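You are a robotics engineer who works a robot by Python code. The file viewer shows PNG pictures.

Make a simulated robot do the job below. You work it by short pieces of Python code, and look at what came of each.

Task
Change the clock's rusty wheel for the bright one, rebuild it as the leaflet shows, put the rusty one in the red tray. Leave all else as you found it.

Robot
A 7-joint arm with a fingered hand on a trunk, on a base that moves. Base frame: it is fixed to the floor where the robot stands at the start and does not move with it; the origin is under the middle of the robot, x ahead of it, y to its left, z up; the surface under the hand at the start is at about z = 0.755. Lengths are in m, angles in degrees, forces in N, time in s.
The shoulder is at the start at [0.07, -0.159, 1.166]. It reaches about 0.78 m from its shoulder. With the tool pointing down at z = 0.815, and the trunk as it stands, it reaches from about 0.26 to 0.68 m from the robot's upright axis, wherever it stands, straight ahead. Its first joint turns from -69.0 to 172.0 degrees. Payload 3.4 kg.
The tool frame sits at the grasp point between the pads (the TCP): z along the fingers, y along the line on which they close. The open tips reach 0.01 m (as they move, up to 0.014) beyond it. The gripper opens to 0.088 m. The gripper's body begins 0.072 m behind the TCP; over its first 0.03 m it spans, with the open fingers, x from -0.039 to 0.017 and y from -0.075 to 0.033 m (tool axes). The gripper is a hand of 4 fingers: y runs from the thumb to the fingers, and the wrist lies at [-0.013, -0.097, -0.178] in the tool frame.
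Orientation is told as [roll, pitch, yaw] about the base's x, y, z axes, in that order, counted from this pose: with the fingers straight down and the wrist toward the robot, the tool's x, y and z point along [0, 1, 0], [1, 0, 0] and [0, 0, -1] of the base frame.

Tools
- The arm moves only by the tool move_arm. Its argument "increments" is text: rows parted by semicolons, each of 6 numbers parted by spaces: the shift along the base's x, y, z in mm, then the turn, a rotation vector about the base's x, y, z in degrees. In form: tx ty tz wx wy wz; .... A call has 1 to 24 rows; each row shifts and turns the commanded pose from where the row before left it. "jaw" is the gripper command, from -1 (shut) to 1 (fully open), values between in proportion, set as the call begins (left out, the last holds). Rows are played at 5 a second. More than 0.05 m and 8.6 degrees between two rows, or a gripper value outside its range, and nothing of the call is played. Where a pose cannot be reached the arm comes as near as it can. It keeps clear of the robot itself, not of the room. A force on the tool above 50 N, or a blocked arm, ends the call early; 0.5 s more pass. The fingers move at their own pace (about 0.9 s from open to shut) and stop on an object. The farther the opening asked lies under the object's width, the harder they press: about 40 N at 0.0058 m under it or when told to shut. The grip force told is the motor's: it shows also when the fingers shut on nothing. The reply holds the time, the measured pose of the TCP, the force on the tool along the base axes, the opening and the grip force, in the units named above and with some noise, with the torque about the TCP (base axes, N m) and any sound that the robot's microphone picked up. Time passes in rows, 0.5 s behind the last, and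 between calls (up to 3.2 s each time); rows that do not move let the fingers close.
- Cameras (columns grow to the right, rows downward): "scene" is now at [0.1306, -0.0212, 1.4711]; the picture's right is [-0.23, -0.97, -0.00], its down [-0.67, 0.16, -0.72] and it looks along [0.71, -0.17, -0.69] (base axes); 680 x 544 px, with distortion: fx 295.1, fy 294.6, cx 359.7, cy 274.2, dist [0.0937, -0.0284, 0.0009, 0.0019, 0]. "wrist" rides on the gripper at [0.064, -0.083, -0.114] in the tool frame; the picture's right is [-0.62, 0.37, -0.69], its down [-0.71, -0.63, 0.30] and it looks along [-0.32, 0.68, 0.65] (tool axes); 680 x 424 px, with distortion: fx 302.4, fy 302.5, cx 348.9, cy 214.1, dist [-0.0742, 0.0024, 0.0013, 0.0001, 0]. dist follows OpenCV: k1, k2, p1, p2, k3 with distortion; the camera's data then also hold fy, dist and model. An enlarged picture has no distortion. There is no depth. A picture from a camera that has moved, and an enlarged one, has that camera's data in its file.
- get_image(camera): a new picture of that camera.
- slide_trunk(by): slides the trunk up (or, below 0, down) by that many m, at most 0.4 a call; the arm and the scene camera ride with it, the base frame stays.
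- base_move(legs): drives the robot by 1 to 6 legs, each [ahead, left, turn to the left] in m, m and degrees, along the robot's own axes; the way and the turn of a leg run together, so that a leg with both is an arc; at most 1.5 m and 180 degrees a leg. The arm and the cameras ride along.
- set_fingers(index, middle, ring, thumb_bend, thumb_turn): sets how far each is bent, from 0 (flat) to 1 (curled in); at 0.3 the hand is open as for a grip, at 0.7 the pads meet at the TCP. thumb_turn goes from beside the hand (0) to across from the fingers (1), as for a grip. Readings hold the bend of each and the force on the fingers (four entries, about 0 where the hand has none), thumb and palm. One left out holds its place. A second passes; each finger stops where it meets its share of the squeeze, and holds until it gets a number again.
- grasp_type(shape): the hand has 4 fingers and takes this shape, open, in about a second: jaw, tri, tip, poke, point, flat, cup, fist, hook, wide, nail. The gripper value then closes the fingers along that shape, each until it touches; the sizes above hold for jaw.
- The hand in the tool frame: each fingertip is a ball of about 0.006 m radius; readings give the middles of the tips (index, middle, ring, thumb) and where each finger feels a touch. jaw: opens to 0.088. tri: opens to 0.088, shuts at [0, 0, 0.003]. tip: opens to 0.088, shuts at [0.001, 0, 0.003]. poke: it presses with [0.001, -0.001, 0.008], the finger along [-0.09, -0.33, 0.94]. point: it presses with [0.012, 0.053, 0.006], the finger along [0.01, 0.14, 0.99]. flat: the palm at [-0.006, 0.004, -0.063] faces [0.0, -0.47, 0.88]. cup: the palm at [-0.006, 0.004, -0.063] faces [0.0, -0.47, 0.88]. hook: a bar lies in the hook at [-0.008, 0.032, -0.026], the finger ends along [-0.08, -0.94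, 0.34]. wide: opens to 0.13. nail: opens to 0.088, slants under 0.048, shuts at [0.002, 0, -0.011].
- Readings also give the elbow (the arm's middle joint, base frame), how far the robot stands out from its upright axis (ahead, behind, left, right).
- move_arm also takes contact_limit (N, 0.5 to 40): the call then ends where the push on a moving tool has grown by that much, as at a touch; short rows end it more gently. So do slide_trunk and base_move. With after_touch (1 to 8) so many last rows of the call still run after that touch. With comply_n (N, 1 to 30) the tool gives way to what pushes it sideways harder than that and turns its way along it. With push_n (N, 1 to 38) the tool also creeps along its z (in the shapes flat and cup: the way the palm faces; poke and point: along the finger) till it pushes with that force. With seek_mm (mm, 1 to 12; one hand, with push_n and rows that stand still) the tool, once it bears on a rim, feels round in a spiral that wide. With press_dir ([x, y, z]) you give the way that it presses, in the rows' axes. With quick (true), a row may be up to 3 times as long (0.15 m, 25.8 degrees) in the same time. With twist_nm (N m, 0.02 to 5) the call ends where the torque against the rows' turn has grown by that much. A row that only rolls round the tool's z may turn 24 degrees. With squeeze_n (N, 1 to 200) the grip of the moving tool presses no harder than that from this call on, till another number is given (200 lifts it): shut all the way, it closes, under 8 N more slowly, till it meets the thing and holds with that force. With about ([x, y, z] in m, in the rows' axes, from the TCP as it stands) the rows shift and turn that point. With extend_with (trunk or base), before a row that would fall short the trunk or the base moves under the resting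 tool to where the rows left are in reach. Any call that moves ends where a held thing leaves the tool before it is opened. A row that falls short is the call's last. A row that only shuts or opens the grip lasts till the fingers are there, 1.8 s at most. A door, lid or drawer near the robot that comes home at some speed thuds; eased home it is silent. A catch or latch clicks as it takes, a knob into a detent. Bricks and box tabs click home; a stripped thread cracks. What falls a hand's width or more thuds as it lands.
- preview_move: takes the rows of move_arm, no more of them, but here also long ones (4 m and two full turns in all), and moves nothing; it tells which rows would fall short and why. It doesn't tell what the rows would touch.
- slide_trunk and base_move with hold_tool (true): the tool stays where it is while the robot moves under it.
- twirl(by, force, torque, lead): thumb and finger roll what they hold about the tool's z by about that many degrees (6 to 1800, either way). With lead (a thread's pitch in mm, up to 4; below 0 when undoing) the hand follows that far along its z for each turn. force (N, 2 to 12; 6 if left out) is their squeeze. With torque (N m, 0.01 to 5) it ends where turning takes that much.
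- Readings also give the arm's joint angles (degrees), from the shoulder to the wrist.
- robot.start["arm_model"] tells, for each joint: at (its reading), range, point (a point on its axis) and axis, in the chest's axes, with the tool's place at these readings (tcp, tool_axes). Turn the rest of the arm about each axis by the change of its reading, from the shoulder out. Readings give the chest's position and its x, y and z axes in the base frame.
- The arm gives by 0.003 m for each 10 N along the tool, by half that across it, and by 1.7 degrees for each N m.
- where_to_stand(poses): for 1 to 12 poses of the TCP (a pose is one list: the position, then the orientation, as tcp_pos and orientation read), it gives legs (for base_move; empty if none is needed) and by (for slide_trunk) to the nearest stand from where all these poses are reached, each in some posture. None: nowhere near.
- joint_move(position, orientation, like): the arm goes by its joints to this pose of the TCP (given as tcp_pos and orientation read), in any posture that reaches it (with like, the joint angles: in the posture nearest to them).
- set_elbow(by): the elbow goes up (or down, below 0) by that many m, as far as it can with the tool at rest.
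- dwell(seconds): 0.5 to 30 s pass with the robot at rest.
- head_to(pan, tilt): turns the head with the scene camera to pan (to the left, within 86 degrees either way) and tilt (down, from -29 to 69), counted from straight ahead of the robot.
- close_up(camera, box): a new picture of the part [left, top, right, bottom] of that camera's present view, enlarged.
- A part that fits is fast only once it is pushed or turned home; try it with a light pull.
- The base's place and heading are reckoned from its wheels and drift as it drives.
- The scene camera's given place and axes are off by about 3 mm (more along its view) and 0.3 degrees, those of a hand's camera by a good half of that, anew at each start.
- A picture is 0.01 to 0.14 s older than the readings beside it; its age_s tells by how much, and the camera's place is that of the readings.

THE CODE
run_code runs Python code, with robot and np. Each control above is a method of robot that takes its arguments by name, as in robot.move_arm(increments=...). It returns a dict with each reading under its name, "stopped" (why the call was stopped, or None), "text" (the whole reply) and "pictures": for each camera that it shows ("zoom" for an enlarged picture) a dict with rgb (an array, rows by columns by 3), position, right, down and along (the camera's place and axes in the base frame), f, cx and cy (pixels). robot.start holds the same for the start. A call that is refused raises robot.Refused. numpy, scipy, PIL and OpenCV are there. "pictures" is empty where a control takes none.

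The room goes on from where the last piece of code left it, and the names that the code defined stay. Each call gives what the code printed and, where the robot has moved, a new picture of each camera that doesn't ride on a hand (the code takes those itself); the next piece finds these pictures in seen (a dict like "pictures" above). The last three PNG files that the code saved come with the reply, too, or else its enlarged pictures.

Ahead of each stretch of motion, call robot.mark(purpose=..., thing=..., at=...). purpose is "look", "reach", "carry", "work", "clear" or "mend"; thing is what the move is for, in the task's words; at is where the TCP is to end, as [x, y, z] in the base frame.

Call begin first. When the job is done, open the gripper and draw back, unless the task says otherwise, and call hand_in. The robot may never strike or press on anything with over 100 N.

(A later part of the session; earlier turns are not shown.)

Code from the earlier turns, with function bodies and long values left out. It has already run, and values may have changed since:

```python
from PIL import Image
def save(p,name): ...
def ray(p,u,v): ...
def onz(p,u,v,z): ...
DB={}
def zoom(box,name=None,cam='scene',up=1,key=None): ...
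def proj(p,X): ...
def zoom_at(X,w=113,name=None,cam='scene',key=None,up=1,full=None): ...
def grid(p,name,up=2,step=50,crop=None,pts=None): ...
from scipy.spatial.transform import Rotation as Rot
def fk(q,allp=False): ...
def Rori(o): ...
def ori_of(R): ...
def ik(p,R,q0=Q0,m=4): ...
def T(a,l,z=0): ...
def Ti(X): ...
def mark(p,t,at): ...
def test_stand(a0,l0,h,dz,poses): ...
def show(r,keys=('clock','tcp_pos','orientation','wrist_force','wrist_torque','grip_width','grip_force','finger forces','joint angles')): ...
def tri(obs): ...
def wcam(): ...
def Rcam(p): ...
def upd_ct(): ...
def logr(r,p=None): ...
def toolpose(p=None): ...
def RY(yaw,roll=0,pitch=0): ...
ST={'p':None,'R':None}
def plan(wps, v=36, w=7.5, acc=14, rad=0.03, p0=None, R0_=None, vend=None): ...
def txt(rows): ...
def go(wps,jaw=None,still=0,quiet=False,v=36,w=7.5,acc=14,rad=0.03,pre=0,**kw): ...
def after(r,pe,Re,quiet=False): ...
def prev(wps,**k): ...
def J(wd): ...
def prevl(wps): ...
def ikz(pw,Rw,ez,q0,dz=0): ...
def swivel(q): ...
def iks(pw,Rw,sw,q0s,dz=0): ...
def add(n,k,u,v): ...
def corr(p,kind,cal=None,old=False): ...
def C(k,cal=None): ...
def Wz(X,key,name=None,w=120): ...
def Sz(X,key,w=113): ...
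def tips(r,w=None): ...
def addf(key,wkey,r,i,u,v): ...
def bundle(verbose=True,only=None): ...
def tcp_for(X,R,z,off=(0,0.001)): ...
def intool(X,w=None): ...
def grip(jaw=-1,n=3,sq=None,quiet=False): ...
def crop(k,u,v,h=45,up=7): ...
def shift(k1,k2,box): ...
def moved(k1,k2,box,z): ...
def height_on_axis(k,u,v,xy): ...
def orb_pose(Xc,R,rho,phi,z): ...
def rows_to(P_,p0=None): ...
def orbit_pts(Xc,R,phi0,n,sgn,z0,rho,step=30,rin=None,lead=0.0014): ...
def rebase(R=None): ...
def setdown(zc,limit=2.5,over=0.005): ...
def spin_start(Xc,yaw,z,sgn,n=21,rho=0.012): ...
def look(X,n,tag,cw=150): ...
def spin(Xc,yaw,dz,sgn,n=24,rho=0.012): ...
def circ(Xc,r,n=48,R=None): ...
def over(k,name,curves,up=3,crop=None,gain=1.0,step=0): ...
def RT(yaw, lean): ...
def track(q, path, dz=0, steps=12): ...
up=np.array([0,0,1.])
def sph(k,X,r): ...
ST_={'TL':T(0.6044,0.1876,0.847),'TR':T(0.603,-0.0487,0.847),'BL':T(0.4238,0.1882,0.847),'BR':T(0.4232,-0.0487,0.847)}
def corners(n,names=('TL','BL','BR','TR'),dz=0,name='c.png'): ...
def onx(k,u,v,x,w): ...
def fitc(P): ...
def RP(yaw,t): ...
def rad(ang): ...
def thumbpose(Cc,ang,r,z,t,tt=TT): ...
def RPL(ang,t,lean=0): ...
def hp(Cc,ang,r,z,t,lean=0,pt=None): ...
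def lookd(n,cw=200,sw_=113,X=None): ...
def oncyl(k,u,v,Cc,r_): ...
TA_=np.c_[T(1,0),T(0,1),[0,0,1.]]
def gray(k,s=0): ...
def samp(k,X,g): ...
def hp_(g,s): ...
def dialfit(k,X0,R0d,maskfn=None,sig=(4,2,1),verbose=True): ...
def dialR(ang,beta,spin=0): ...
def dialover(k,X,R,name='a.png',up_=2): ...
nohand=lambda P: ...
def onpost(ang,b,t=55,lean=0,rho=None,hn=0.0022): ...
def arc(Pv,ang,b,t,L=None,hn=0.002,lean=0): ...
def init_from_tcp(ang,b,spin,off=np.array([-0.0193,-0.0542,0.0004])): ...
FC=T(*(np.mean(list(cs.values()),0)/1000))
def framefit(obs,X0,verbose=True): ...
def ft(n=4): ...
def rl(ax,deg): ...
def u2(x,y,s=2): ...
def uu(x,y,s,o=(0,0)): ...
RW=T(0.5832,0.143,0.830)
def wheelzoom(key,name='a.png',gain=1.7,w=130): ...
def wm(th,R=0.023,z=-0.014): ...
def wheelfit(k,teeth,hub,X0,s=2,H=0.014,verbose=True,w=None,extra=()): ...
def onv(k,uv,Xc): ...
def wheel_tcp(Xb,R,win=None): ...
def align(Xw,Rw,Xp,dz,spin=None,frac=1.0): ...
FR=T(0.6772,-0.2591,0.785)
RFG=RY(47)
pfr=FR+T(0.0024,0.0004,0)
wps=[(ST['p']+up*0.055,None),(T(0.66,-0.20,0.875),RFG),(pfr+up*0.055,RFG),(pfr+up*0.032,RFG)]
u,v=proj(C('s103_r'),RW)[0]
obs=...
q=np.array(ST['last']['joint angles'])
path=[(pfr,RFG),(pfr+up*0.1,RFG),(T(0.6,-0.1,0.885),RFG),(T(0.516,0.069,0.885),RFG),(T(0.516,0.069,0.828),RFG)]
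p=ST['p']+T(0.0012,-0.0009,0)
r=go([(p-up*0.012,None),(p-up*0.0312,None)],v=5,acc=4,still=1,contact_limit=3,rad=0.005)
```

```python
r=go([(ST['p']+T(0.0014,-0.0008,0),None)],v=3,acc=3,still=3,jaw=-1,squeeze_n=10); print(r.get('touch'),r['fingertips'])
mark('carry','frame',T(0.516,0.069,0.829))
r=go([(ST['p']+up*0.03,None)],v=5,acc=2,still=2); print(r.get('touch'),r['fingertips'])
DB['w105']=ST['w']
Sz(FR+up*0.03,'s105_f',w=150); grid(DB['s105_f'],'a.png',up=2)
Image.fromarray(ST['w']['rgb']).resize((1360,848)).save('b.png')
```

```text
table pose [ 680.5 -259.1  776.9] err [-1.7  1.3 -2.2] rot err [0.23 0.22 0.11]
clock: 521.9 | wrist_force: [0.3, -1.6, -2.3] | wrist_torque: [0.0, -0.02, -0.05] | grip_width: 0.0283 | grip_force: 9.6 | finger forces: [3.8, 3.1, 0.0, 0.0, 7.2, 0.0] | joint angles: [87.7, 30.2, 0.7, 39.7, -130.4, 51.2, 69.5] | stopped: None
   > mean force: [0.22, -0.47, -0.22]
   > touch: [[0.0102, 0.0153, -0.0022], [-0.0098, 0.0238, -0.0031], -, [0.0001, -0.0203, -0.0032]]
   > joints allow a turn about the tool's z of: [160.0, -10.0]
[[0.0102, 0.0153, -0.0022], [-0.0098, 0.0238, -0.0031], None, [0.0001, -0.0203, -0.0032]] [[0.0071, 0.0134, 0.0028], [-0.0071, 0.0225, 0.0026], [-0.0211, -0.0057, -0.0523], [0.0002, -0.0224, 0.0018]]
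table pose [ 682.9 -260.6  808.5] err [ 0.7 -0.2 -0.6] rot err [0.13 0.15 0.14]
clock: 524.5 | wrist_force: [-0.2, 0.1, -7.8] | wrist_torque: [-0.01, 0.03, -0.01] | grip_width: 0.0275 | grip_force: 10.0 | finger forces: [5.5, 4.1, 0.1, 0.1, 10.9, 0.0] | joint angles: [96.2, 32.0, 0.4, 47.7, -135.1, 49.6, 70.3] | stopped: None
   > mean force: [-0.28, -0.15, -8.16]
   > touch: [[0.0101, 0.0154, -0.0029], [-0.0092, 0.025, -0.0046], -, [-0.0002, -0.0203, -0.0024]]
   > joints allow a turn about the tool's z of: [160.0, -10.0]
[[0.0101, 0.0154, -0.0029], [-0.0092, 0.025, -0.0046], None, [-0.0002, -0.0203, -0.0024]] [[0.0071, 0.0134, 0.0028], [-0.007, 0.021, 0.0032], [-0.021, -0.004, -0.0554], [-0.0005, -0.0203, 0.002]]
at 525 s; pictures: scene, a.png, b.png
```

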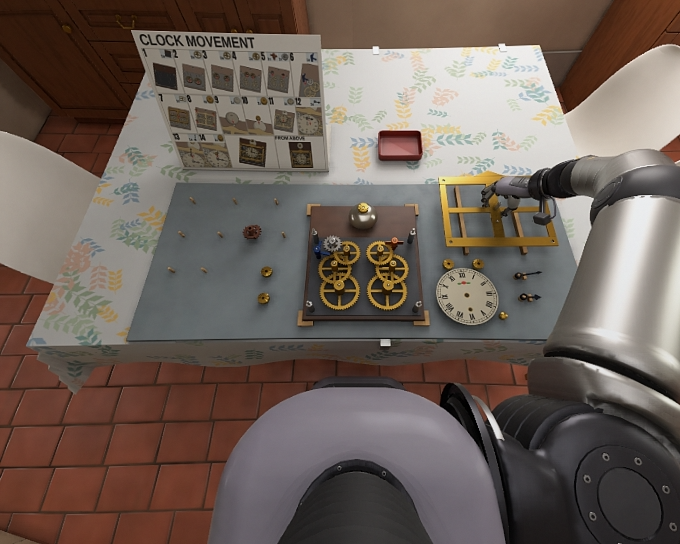

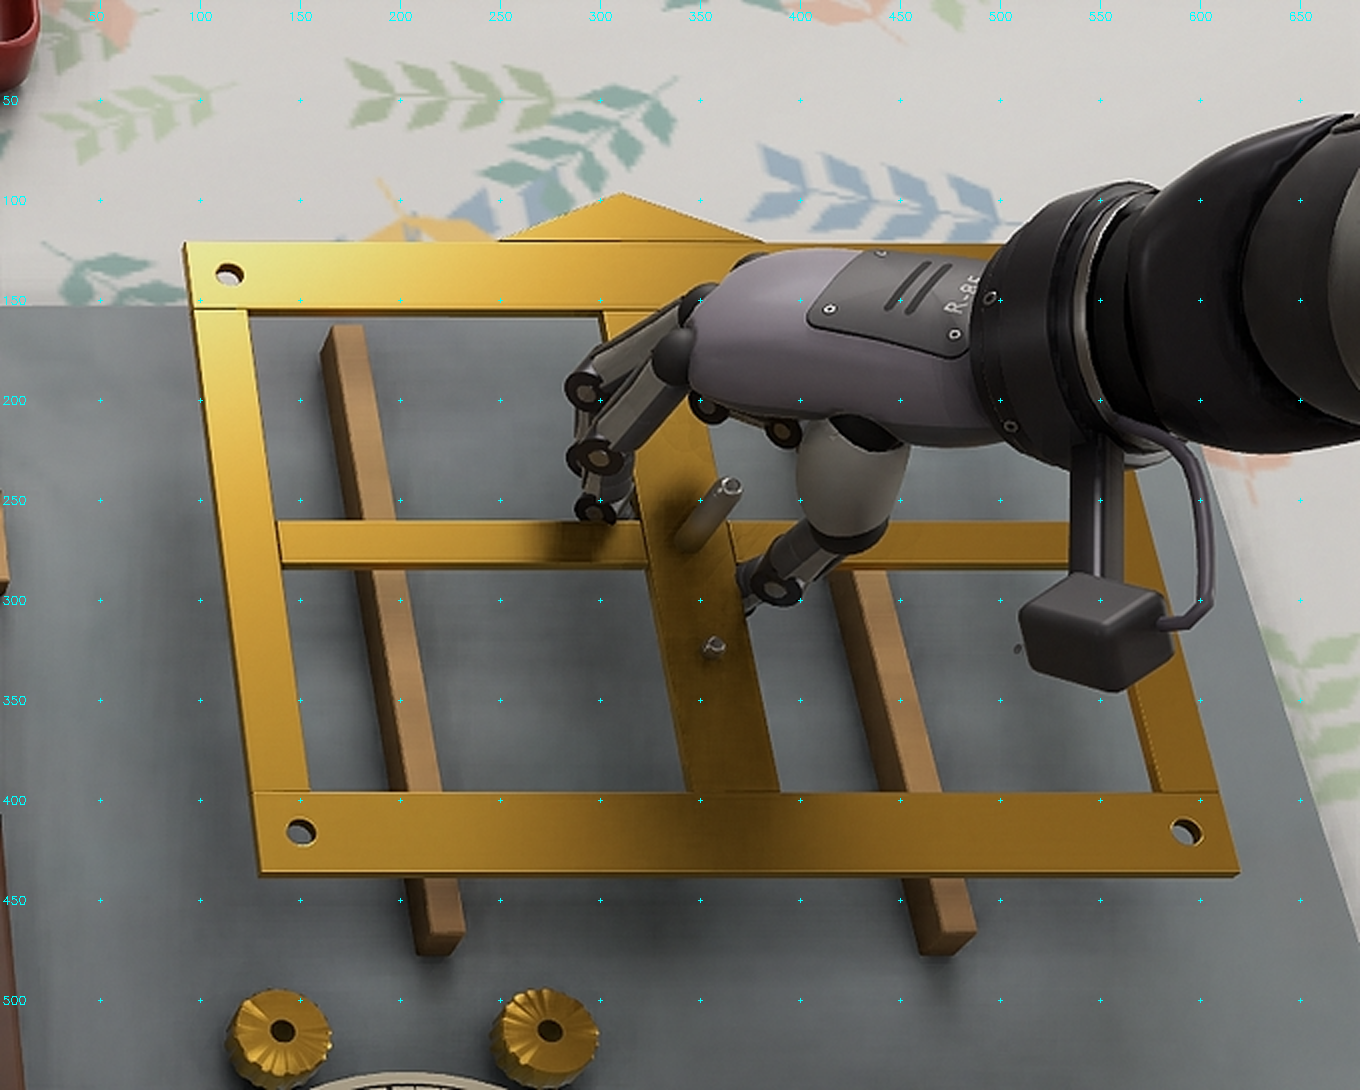

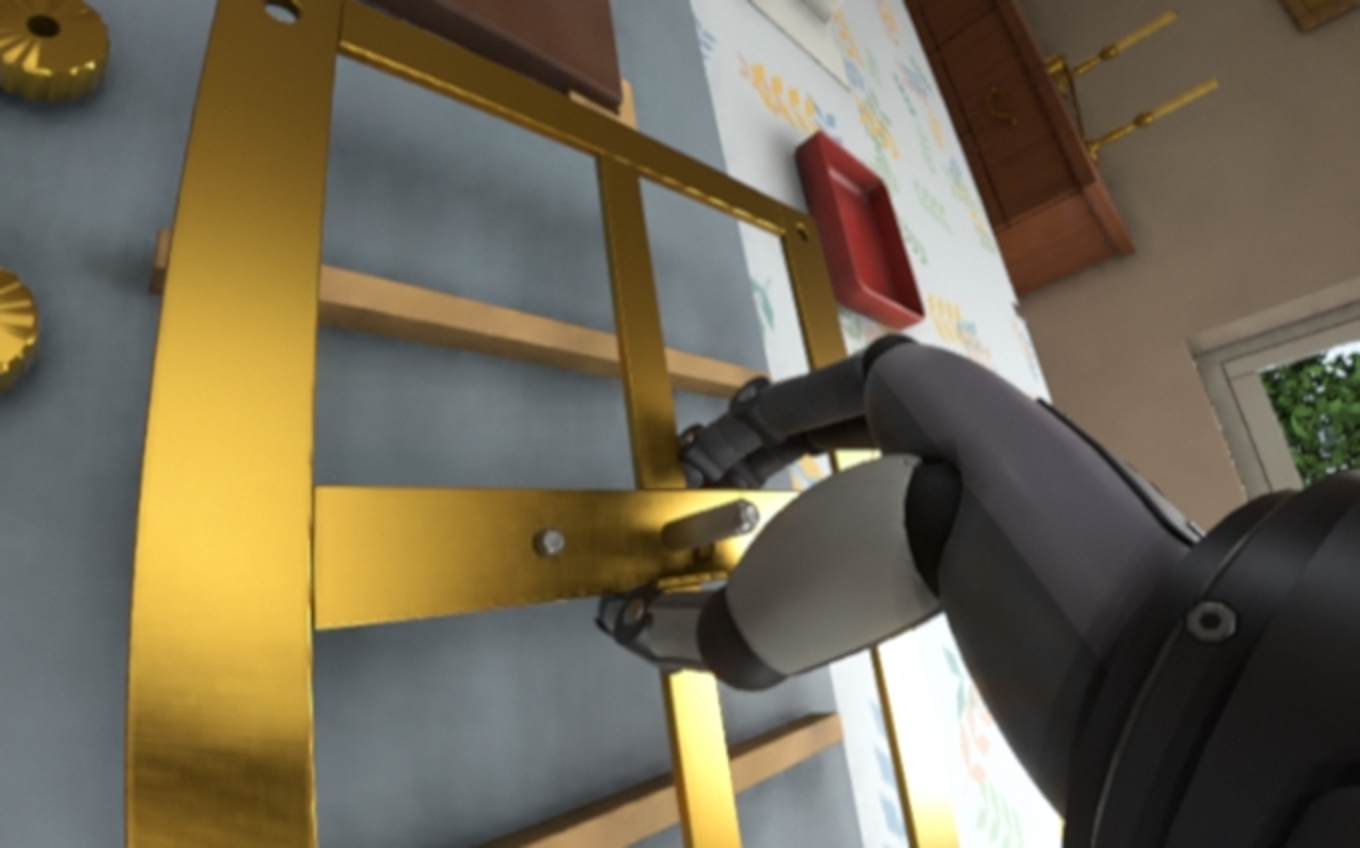

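```python
obs=[('s105_f',n,u2(*uv)) for n,uv in dict(hTL=(229,274),hBL=(301,832),hBR=(1187,832),oTL=(186,242),oBL=(261,873),oBR=(1240,872),apex=(621,192),pin=(715,644),post=(732,485)).items()]
Xf,Rf=framefit(obs,FR+up*0.03); print(intool(Xf))
tp,Rt=toolpose(ST['w']); FIN=(Rt.T@(Xf-tp),Rt.T@Rf)
Rl=TA_@FIN[1].T     # tool orientation that makes the frame level and square
print('tool rot needed',np.degrees(Rot.from_matrix(TA_.T@Rl@Rt.T@TA_).as_rotvec()).round(2))
pc=FC+up*0.035-Rl@FIN[0]; print(Ti(pc))
wps=[(ST['p']+up*0.075+T(-0.008,0.015,0),Rl),(pc+up*0.022+T(0.005,-0.012,0),Rl),(pc,Rl)]
prev(wps,v=22,acc=8,rad=0.025)
```

```text
centre [ 677.  -260.4  816.4] rot(a,l,z) [ 0.22 -2.77 -0.01] rms px 0.53
   TL hole top - stud tip [ 162.5 -330.   -25.8]
   TR hole top - stud tip [ 163.9 -329.7  -26.8]
   BL hole top - stud tip [ 163.3 -330.6  -34.5]
   BR hole top - stud tip [ 163.9 -329.7  -35.4]
[ 4.47 -3.87 -7.82]
tool rot needed [-0.22  2.77  0.01]
[0.51950512 0.06888125 0.86218726]
23 every row is in reach
fingertips at the last pose, as now bent (base frame): [[0.531, -0.015, 0.858], [0.545, -0.022, 0.857], [0.536, -0.049, 0.916], [0.507, -0.041, 0.86]]
at 525 s; pictures: scene
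```

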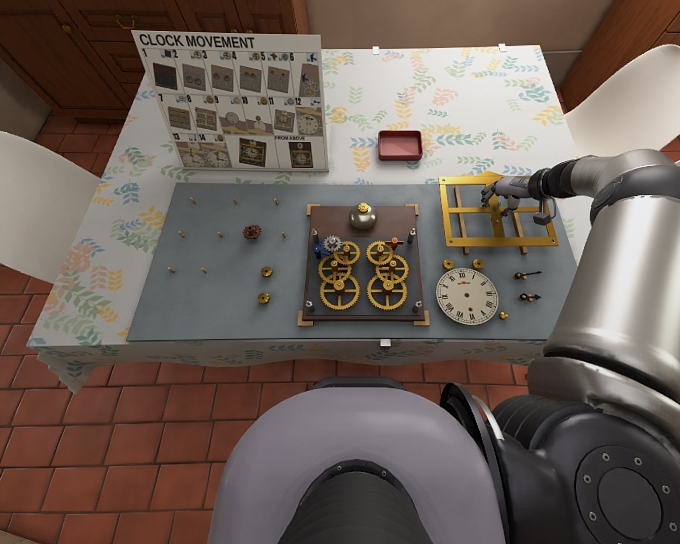

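```python
r=go(wps,v=22,acc=8,rad=0.025,still=1); print(r.get('touch'),r['fingertips'],r['elbow'])
DB['w106']=ST['w']
Sz(FC+up*0.03,'s106_f',w=160); grid(DB['s106_f'],'a.png',up=2)
Image.fromarray(ST['w']['rgb']).resize((1360,848)).save('b.png')
```

```text
table pose [519.2  70.1 863. ] err [-0.3  1.3  0.8] rot err [0.06 0.11 0.29]
clock: 529.7 | wrist_force: [1.2, -0.6, -8.6] | wrist_torque: [-0.01, 0.03, -0.01] | grip_width: 0.0263 | grip_force: 10.5 | finger forces: [5.5, 4.5, 0.0, 0.0, 11.5, 0.0] | joint angles: [110.9, 35.6, 40.0, 122.5, -138.5, -25.1, 70.3] | stopped: None
   > touch: [[0.0103, 0.0153, -0.0031], [-0.0081, 0.026, -0.0062], -, [-0.0001, -0.0174, -0.0024]]
   > joints allow a turn about the tool's z of: [130.0, -130.0]
[[0.0103, 0.0153, -0.0031], [-0.0081, 0.026, -0.0062], None, [-0.0001, -0.0174, -0.0024]] [[0.0071, 0.0134, 0.0028], [-0.0061, 0.0197, 0.0017], [-0.0214, -0.0029, -0.0553], [0.0002, -0.0199, 0.0015]] [0.3615, -0.2973, 1.2316]
at 530 s; pictures: scene, a.png, b.png
```

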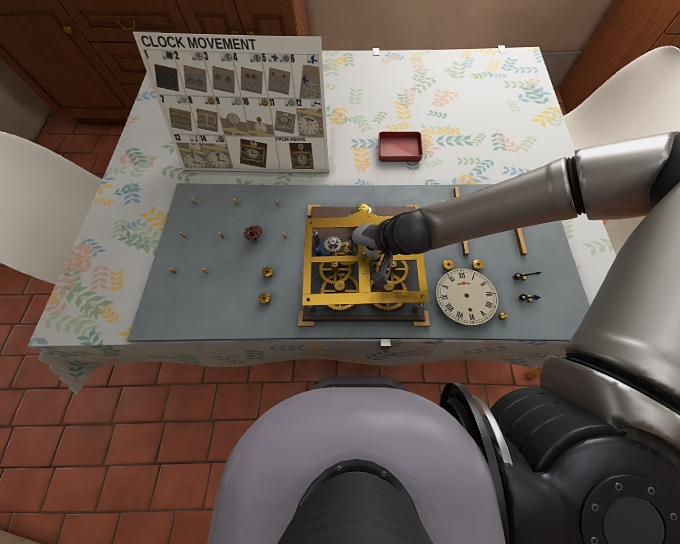

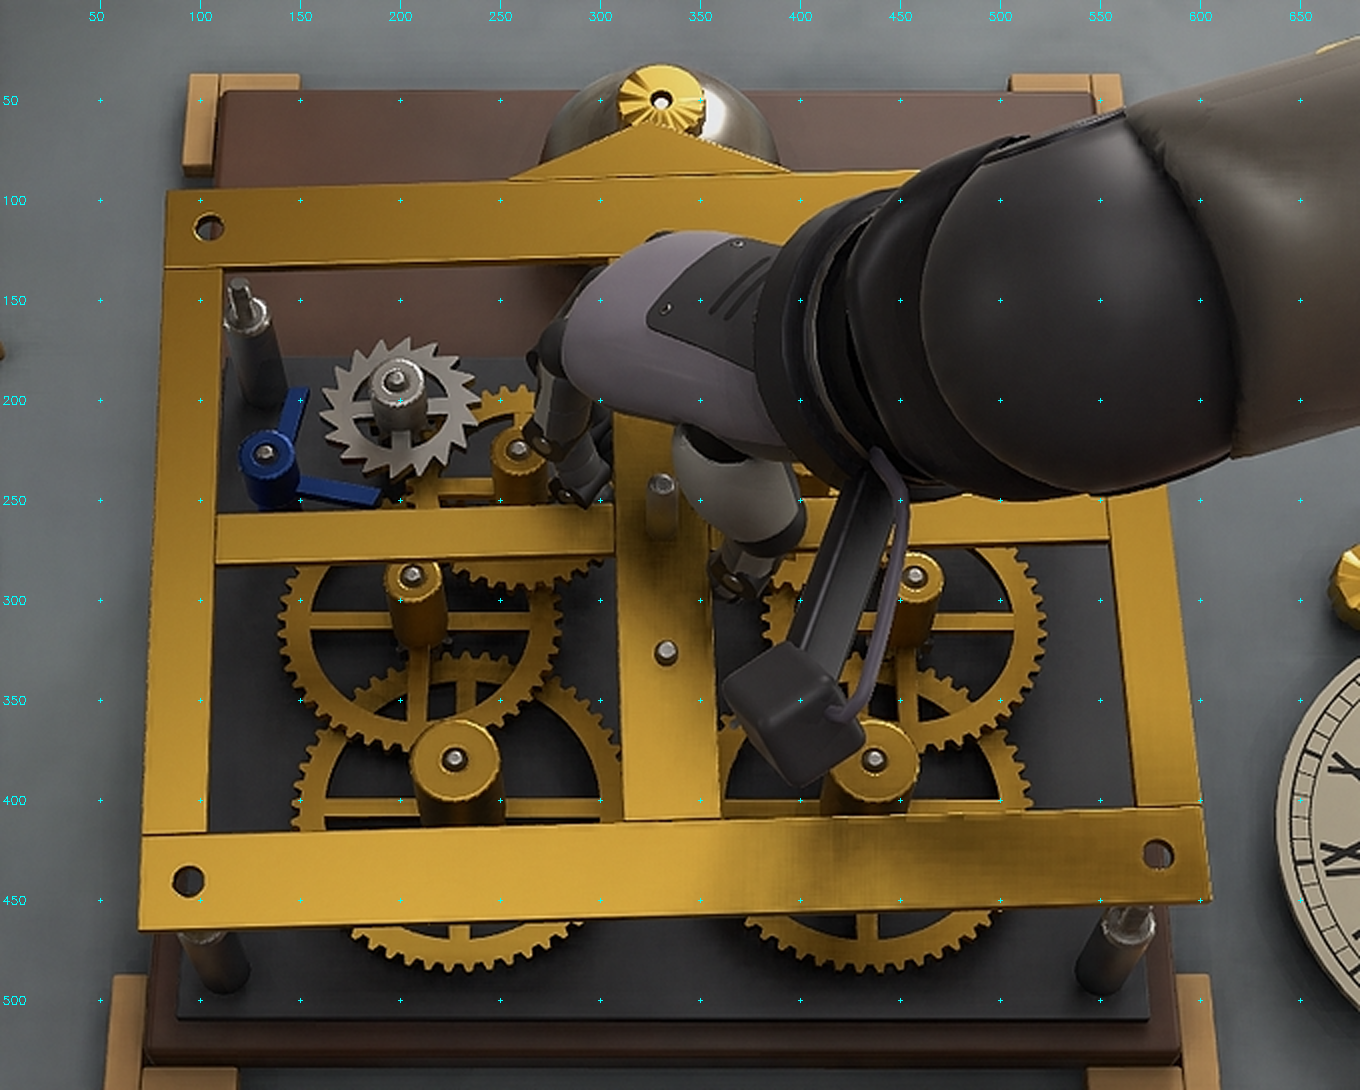

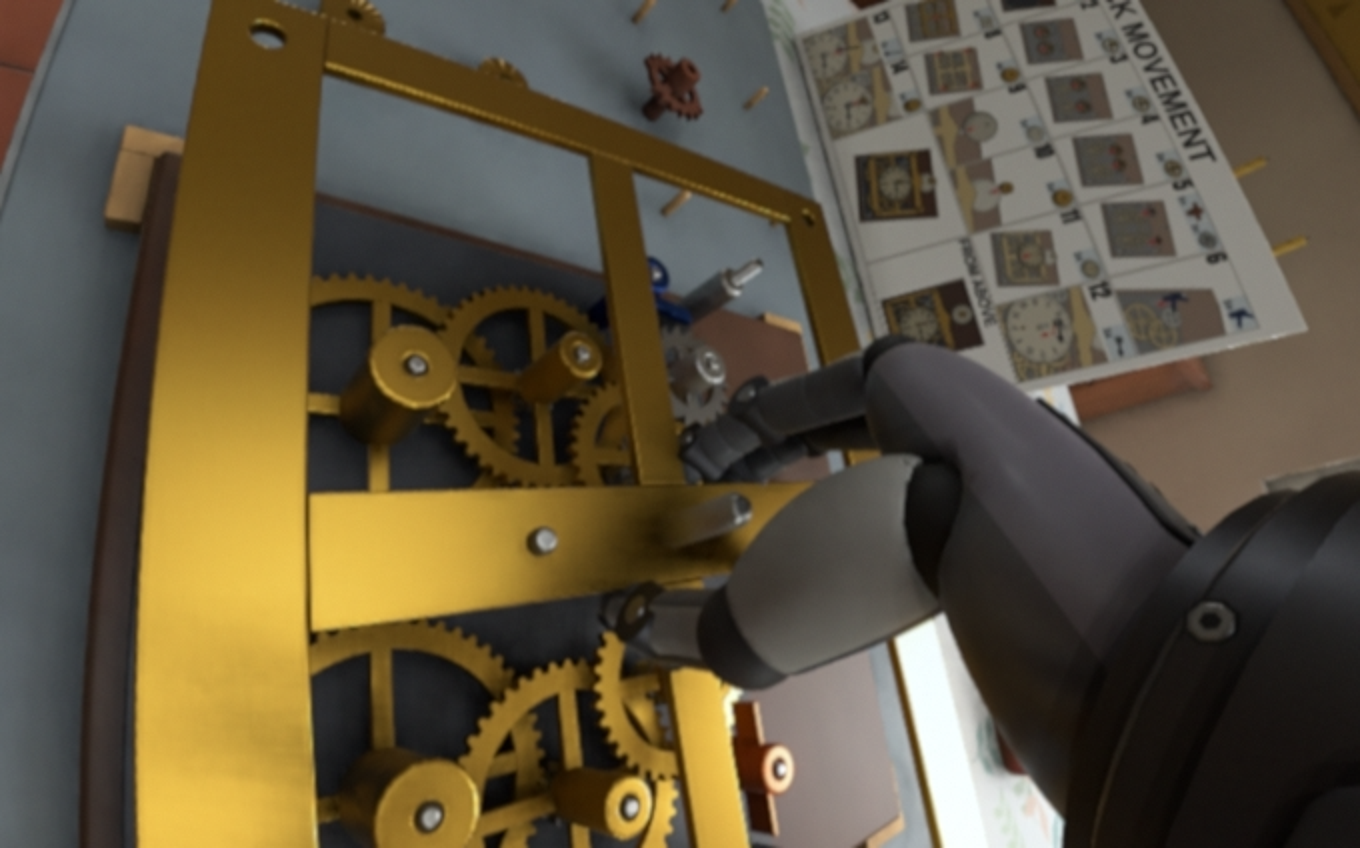

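```python
obs=[('s106_f',n,u2(*uv)) for n,uv in dict(hTL=(209,227),hBL=(188,881),hBR=(1159,855),oTL=(167,191),oBL=(139,930),oBR=(1211,899),apex=(657,117),pin=(667,650),post=(661,483)).items()]
Xf,Rf=framefit(obs,FC+up*0.035); print(intool(Xf))
print('stud TL obs-pred',u2(238,284)-proj(C('s106_f'),ST_['TL'])[0], 'wheel pin', u2(397,377)-proj(C('s106_f'),T(0.5826,0.144,0.8318))[0])
obs2=obs+[('w106',n,u2(*uv)) for n,uv in dict(hBL=(268,34),hTL=(808,216),pin=(545,540),post=(739,512)).items()]
Xf2,Rf2=framefit(obs2,FC+up*0.035); print(intool(Xf2))
print('wrist stud TL obs-pred',u2(757,264)-proj(C('w106'),ST_['TL'])[0])
# the same fit on the seated frame, for its bias
grid(DB['s70_c'],'a.png',up=2)
```

```text
centre [515.6  70.  872.3] rot(a,l,z) [-1.11 -4.24  1.17] rms px 1.2
   TL hole top - stud tip [-1.4  2.2 29.5]
   TR hole top - stud tip [ 4.6  2.6 34.3]
   BL hole top - stud tip [-0.3 -2.2 16.3]
   BR hole top - stud tip [ 4.9 -1.2 21. ]
[ 2.9  -2.94 -9.05]
stud TL obs-pred [1.80902973 0.52651976] wheel pin [ 1.80519997 -0.8970297 ]
centre [516.2  70.2 869.8] rot(a,l,z) [-0.55 -4.55  1.34] rms px 1.76
   TL hole top - stud tip [-1.2  2.7 28.6]
   TR hole top - stud tip [ 5.6  3.  31.1]
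   BL hole top - stud tip [-0.  -2.2 14.4]
   BR hole top - stud tip [ 6.  -1.2 16.9]
[ 2.5  -2.29 -6.58]
wrist stud TL obs-pred [-2.43680823  0.98960298]
at 530 s; pictures: a.png
```

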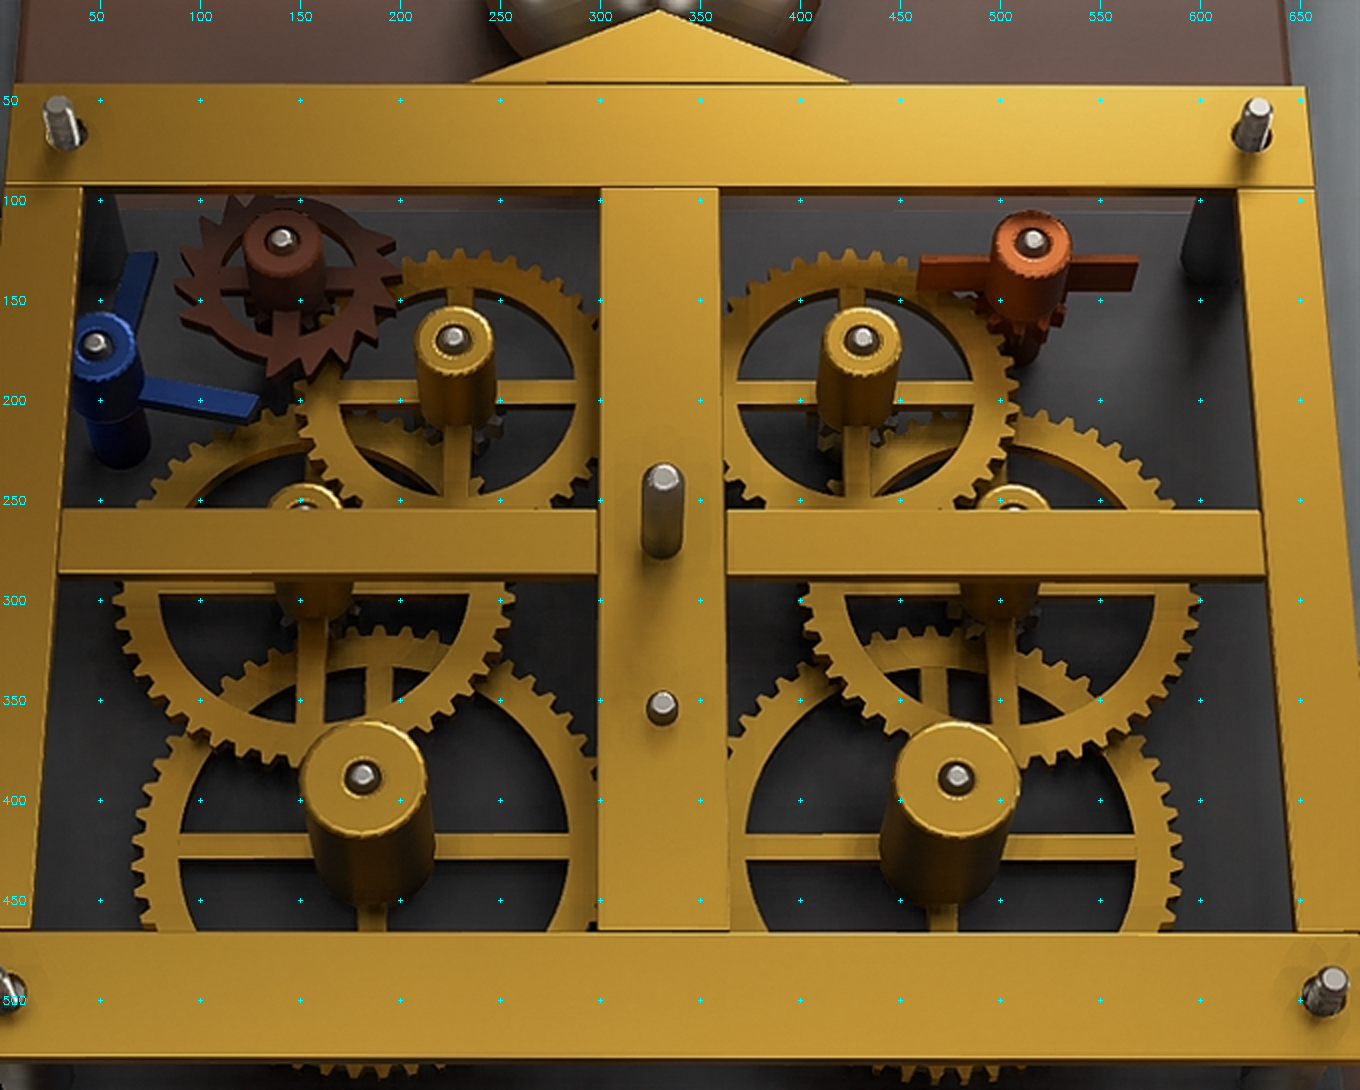

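```python
Xa_=(Xf+Xf2)/2+T(0,0.0007,0); Ra_=Rot.from_matrix([Rf,Rf2]).mean().as_matrix()
def frame_move(Xa_,Ra_,rot,dz):
    tp,Rt=toolpose(ST['w']); Rn=TA_@Rot.from_rotvec(np.radians(rot)).as_matrix(); Q=Rn@Ra_.T
    mid=np.array([-0.09,0,0]); tgt=(ST_['BL']+ST_['BR'])/2+up*dz
    cur=Xa_+Ra_@mid; tpn=tgt+Q@(tp-cur); return ST['p']+(tpn-tp),Q@ST['R']
pa,Ra=frame_move(Xa_,Ra_,(-0.2,-2.3,-0.1),0.0075); print((Ti(pa-ST['p'])*1000).round(1))
r=go([(pa,Ra)],v=3,acc=2,w=0.8,still=1,contact_limit=2.5); print(r.get('touch'),r['fingertips'])
DB['w107']=ST['w']; corners(107,name='c.png')
Sz(FC+up*0.03,'s107_f',w=160); grid(DB['s107_f'],'a.png',up=2)
```

```text
[ -2.7  -1.1 -13. ]
table pose [517.   68.7 850.6] err [0.2 0.9 1.5] rot err [-0.01 -0.06  0.24]
clock: 531.9 | wrist_force: [0.1, 0.5, -8.2] | wrist_torque: [-0.01, -0.04, 0.02] | grip_width: 0.0263 | grip_force: 10.1 | finger forces: [5.4, 4.5, 0.0, 0.0, 11.4, 0.0] | joint angles: [108.3, 35.8, 40.2, 121.0, -138.6, -24.5, 70.9] | stopped: None
   > touch: [[0.01, 0.0148, -0.0042], [-0.0073, 0.026, -0.0053], -, [0.0001, -0.0179, -0.0014]]
   > joints allow a turn about the tool's z of: [140.0, -130.0]
[[0.01, 0.0148, -0.0042], [-0.0073, 0.026, -0.0053], None, [0.0001, -0.0179, -0.0014]] [[0.0071, 0.0134, 0.0028], [-0.0061, 0.0197, 0.0017], [-0.0214, -0.0029, -0.0553], [0.0002, -0.0199, 0.0015]]
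at 532 s; pictures: scene, c.png, a.png
```

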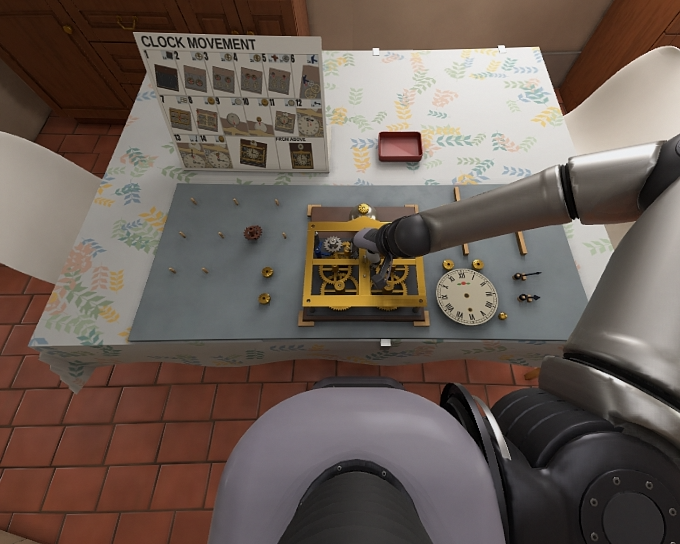

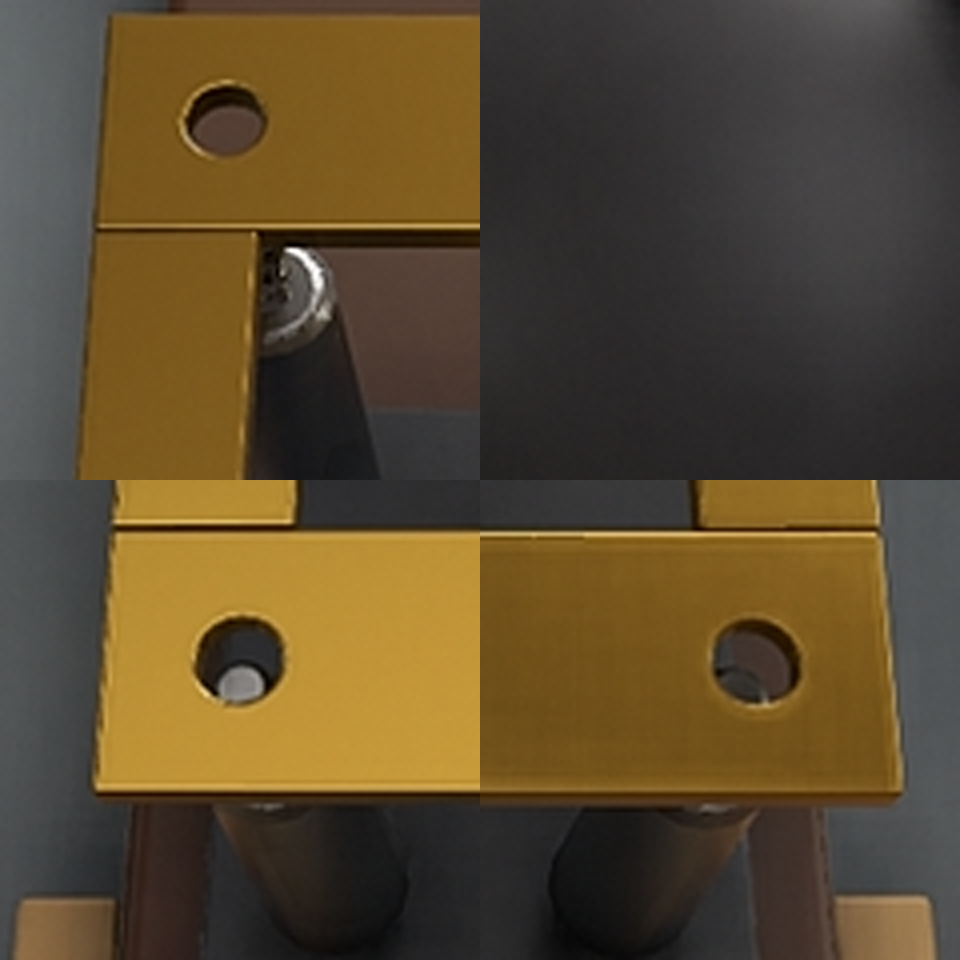

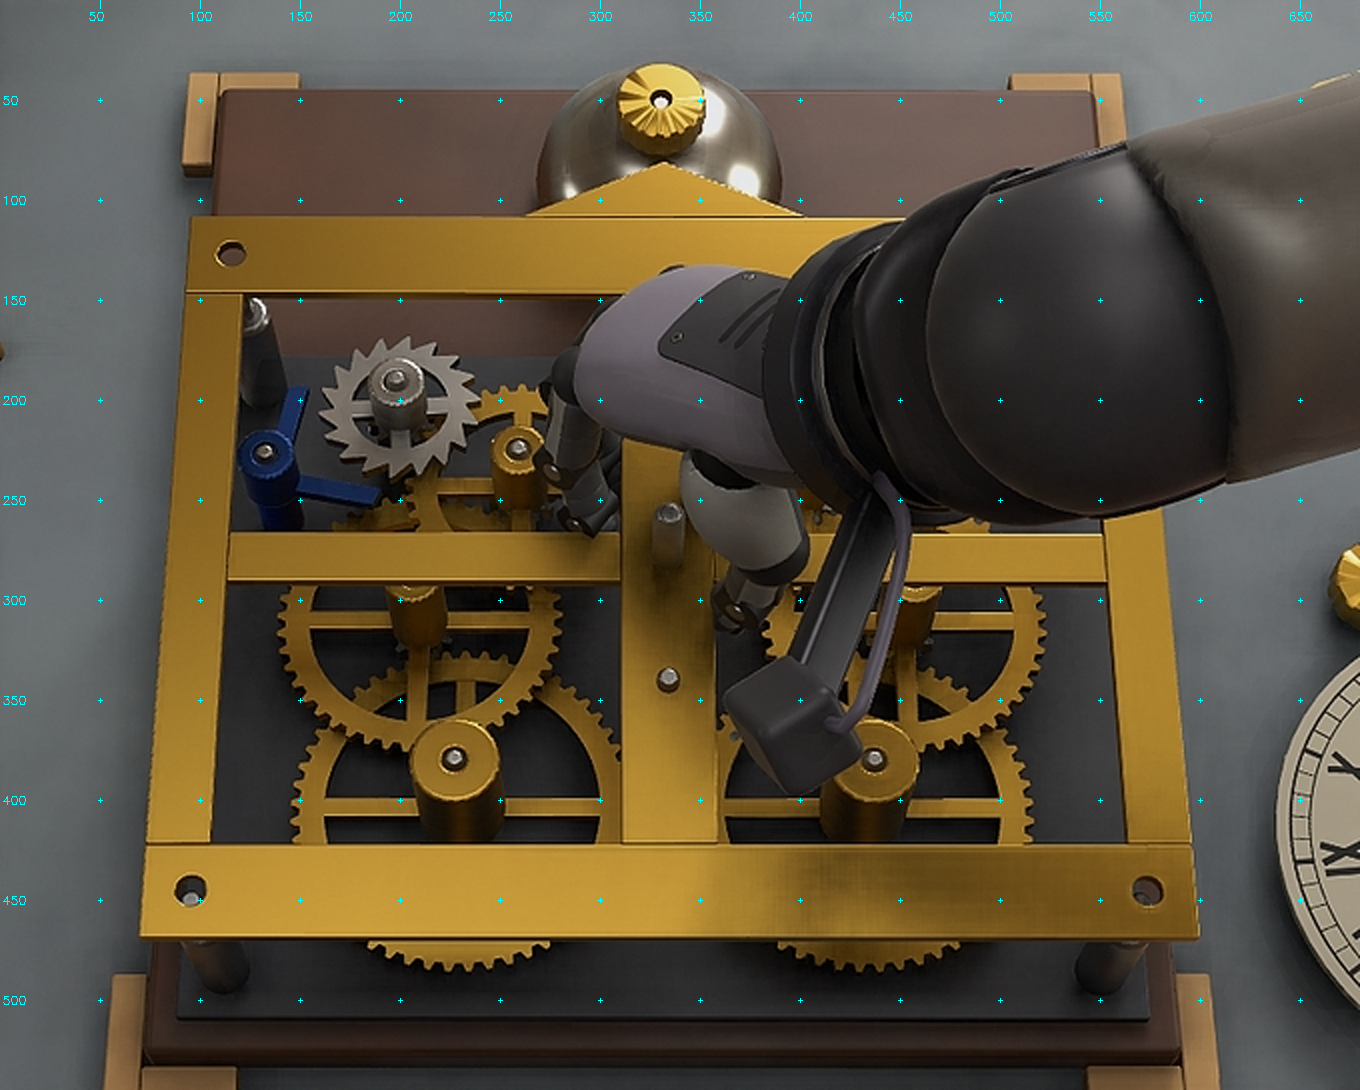

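```python
def cpx(n,c,x,y,dz=0):
    k='s%d_%s'%(n,c); u,v=proj(C(k),ST_[c]+[0,0,dz-0.008])[0]
    ox=0 if c[1]=='L' else 480; oy=0 if c[0]=='T' else 480
    return np.array(uu(x-ox,y-oy,4,(int(u)-60,int(v)-60)))
def holeoff(n,c,hole,tip,hs):
    k='s%d_%s'%(n,c); t=onz(C(k),*cpx(n,c,*tip),0.847)
    print(c,'tip-ST',(Ti(t-ST_[c])*1000).round(1),[(h,(Ti(onz(C(k),*cpx(n,c,*hole),0.847+h/1000)-t)[:2]*1000).round(1).tolist()) for h in hs])
holeoff(107,'BL',(240,661),(241,686),(3,5,7)); holeoff(107,'BR',(757,663),(739,691),(3,5,7))
Wz(ST_['BL'],'w107_bl',w=113); grid(DB['w107_bl'],'a.png',up=2,pts=proj(C('w107_bl'),np.vstack([ST_['BL'],circ(ST_['BL']+up*0.006,0.004)])))
Wz(ST_['TL'],'w107_tl',w=113); grid(DB['w107_tl'],'b.png',up=2,pts=proj(C('w107_tl'),np.vstack([ST_['TL'],circ(ST_['TL']+up*0.014,0.004)])))
```

```text
BL tip-ST [ 0.6 -0.9  0. ] [(3, [1.3, -0.3]), (5, [0.6, -0.7]), (7, [-0.1, -1.0])]
BR tip-ST [ 0.2 -0.1  0. ] [(3, [1.6, -1.1]), (5, [0.9, -0.7]), (7, [0.2, -0.3])]
at 532 s; pictures: a.png, b.png
```

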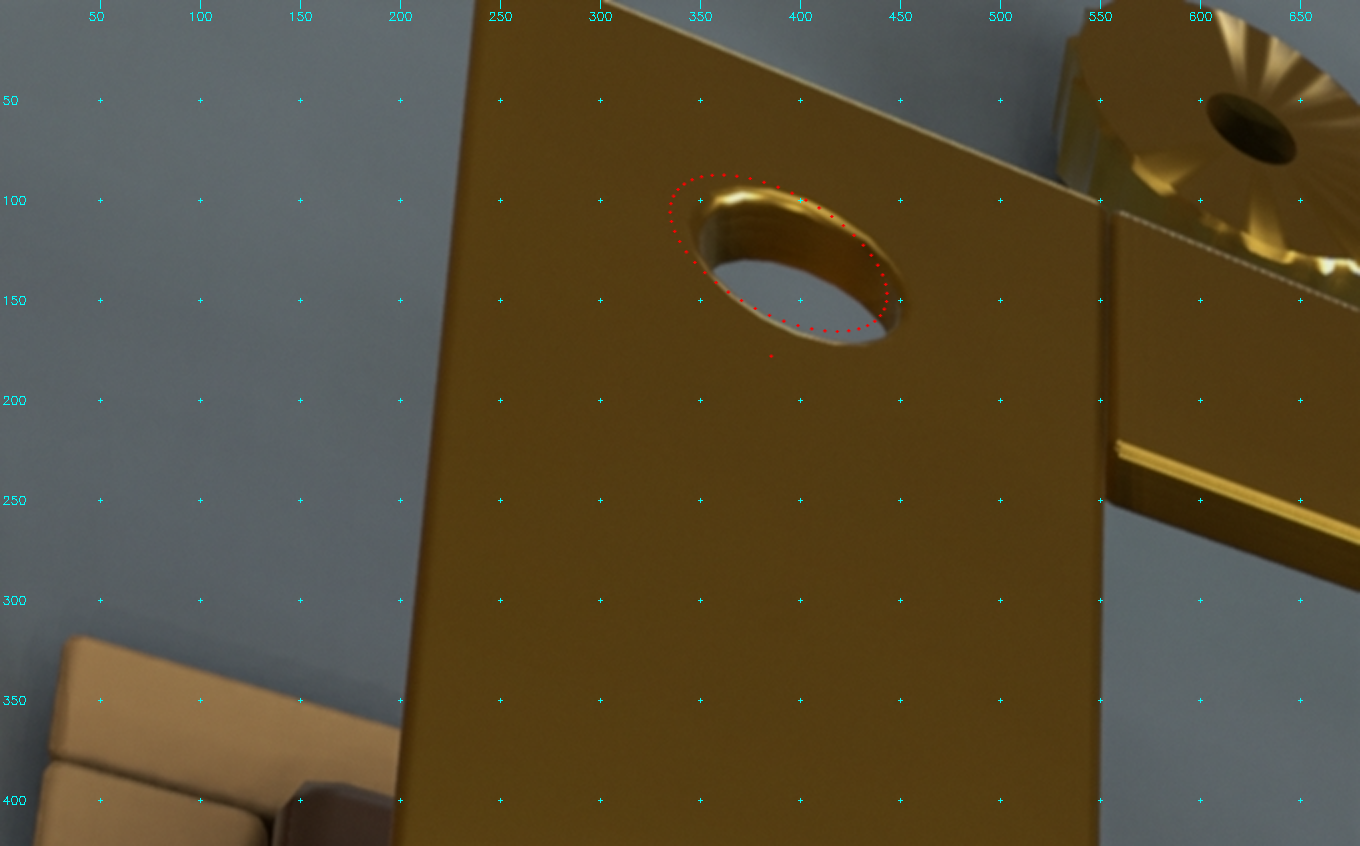

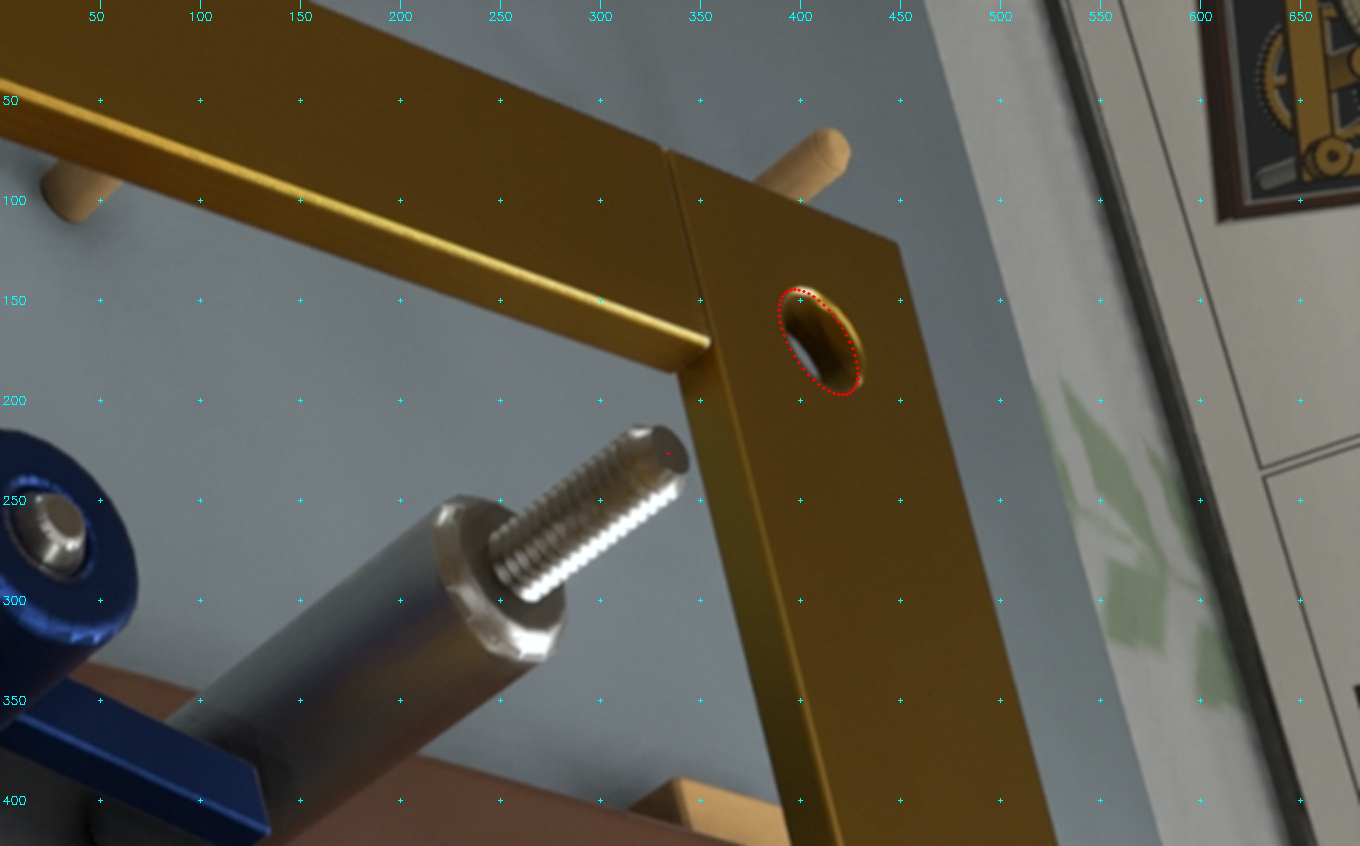

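```python
p=ST['p']+T(-0.0006,0.0005,0)
r=go([(p-up*0.0005,None),(p-up*0.0135,None)],v=2,acc=1.5,still=1,contact_limit=2.5,rad=0.0005); print(r.get('touch'),r['fingertips'])
DB['w108']=ST['w']; corners(108,name='c.png')
Wz(ST_['TL'],'w108_tl',w=113); grid(DB['w108_tl'],'b.png',up=1.5)
```

```text
table pose [515.7  68.  834.8] err [-0.5 -0.2 -0.8] rot err [0.04 0.04 0.06]
clock: 534.2 | wrist_force: [0.8, 0.1, -8.1] | wrist_torque: [-0.01, -0.02, -0.09] | grip_width: 0.0263 | grip_force: 10.2 | finger forces: [5.3, 4.0, 0.0, 0.0, 10.9, 0.0] | joint angles: [104.9, 36.1, 41.4, 119.9, -141.6, -25.4, 71.8] | stopped: None
   > touch: [[0.0101, 0.0159, -0.0041], [-0.0075, 0.0254, -0.0069], -, [-0.0008, -0.0175, -0.0017]]
   > joints allow a turn about the tool's z of: [140.0, -140.0]
[[0.0101, 0.0159, -0.0041], [-0.0075, 0.0254, -0.0069], None, [-0.0008, -0.0175, -0.0017]] [[0.0071, 0.0134, 0.0028], [-0.0061, 0.0197, 0.0017], [-0.0214, -0.0029, -0.0553], [0.0002, -0.0199, 0.0015]]
at 534 s; pictures: scene, c.png, b.png
```

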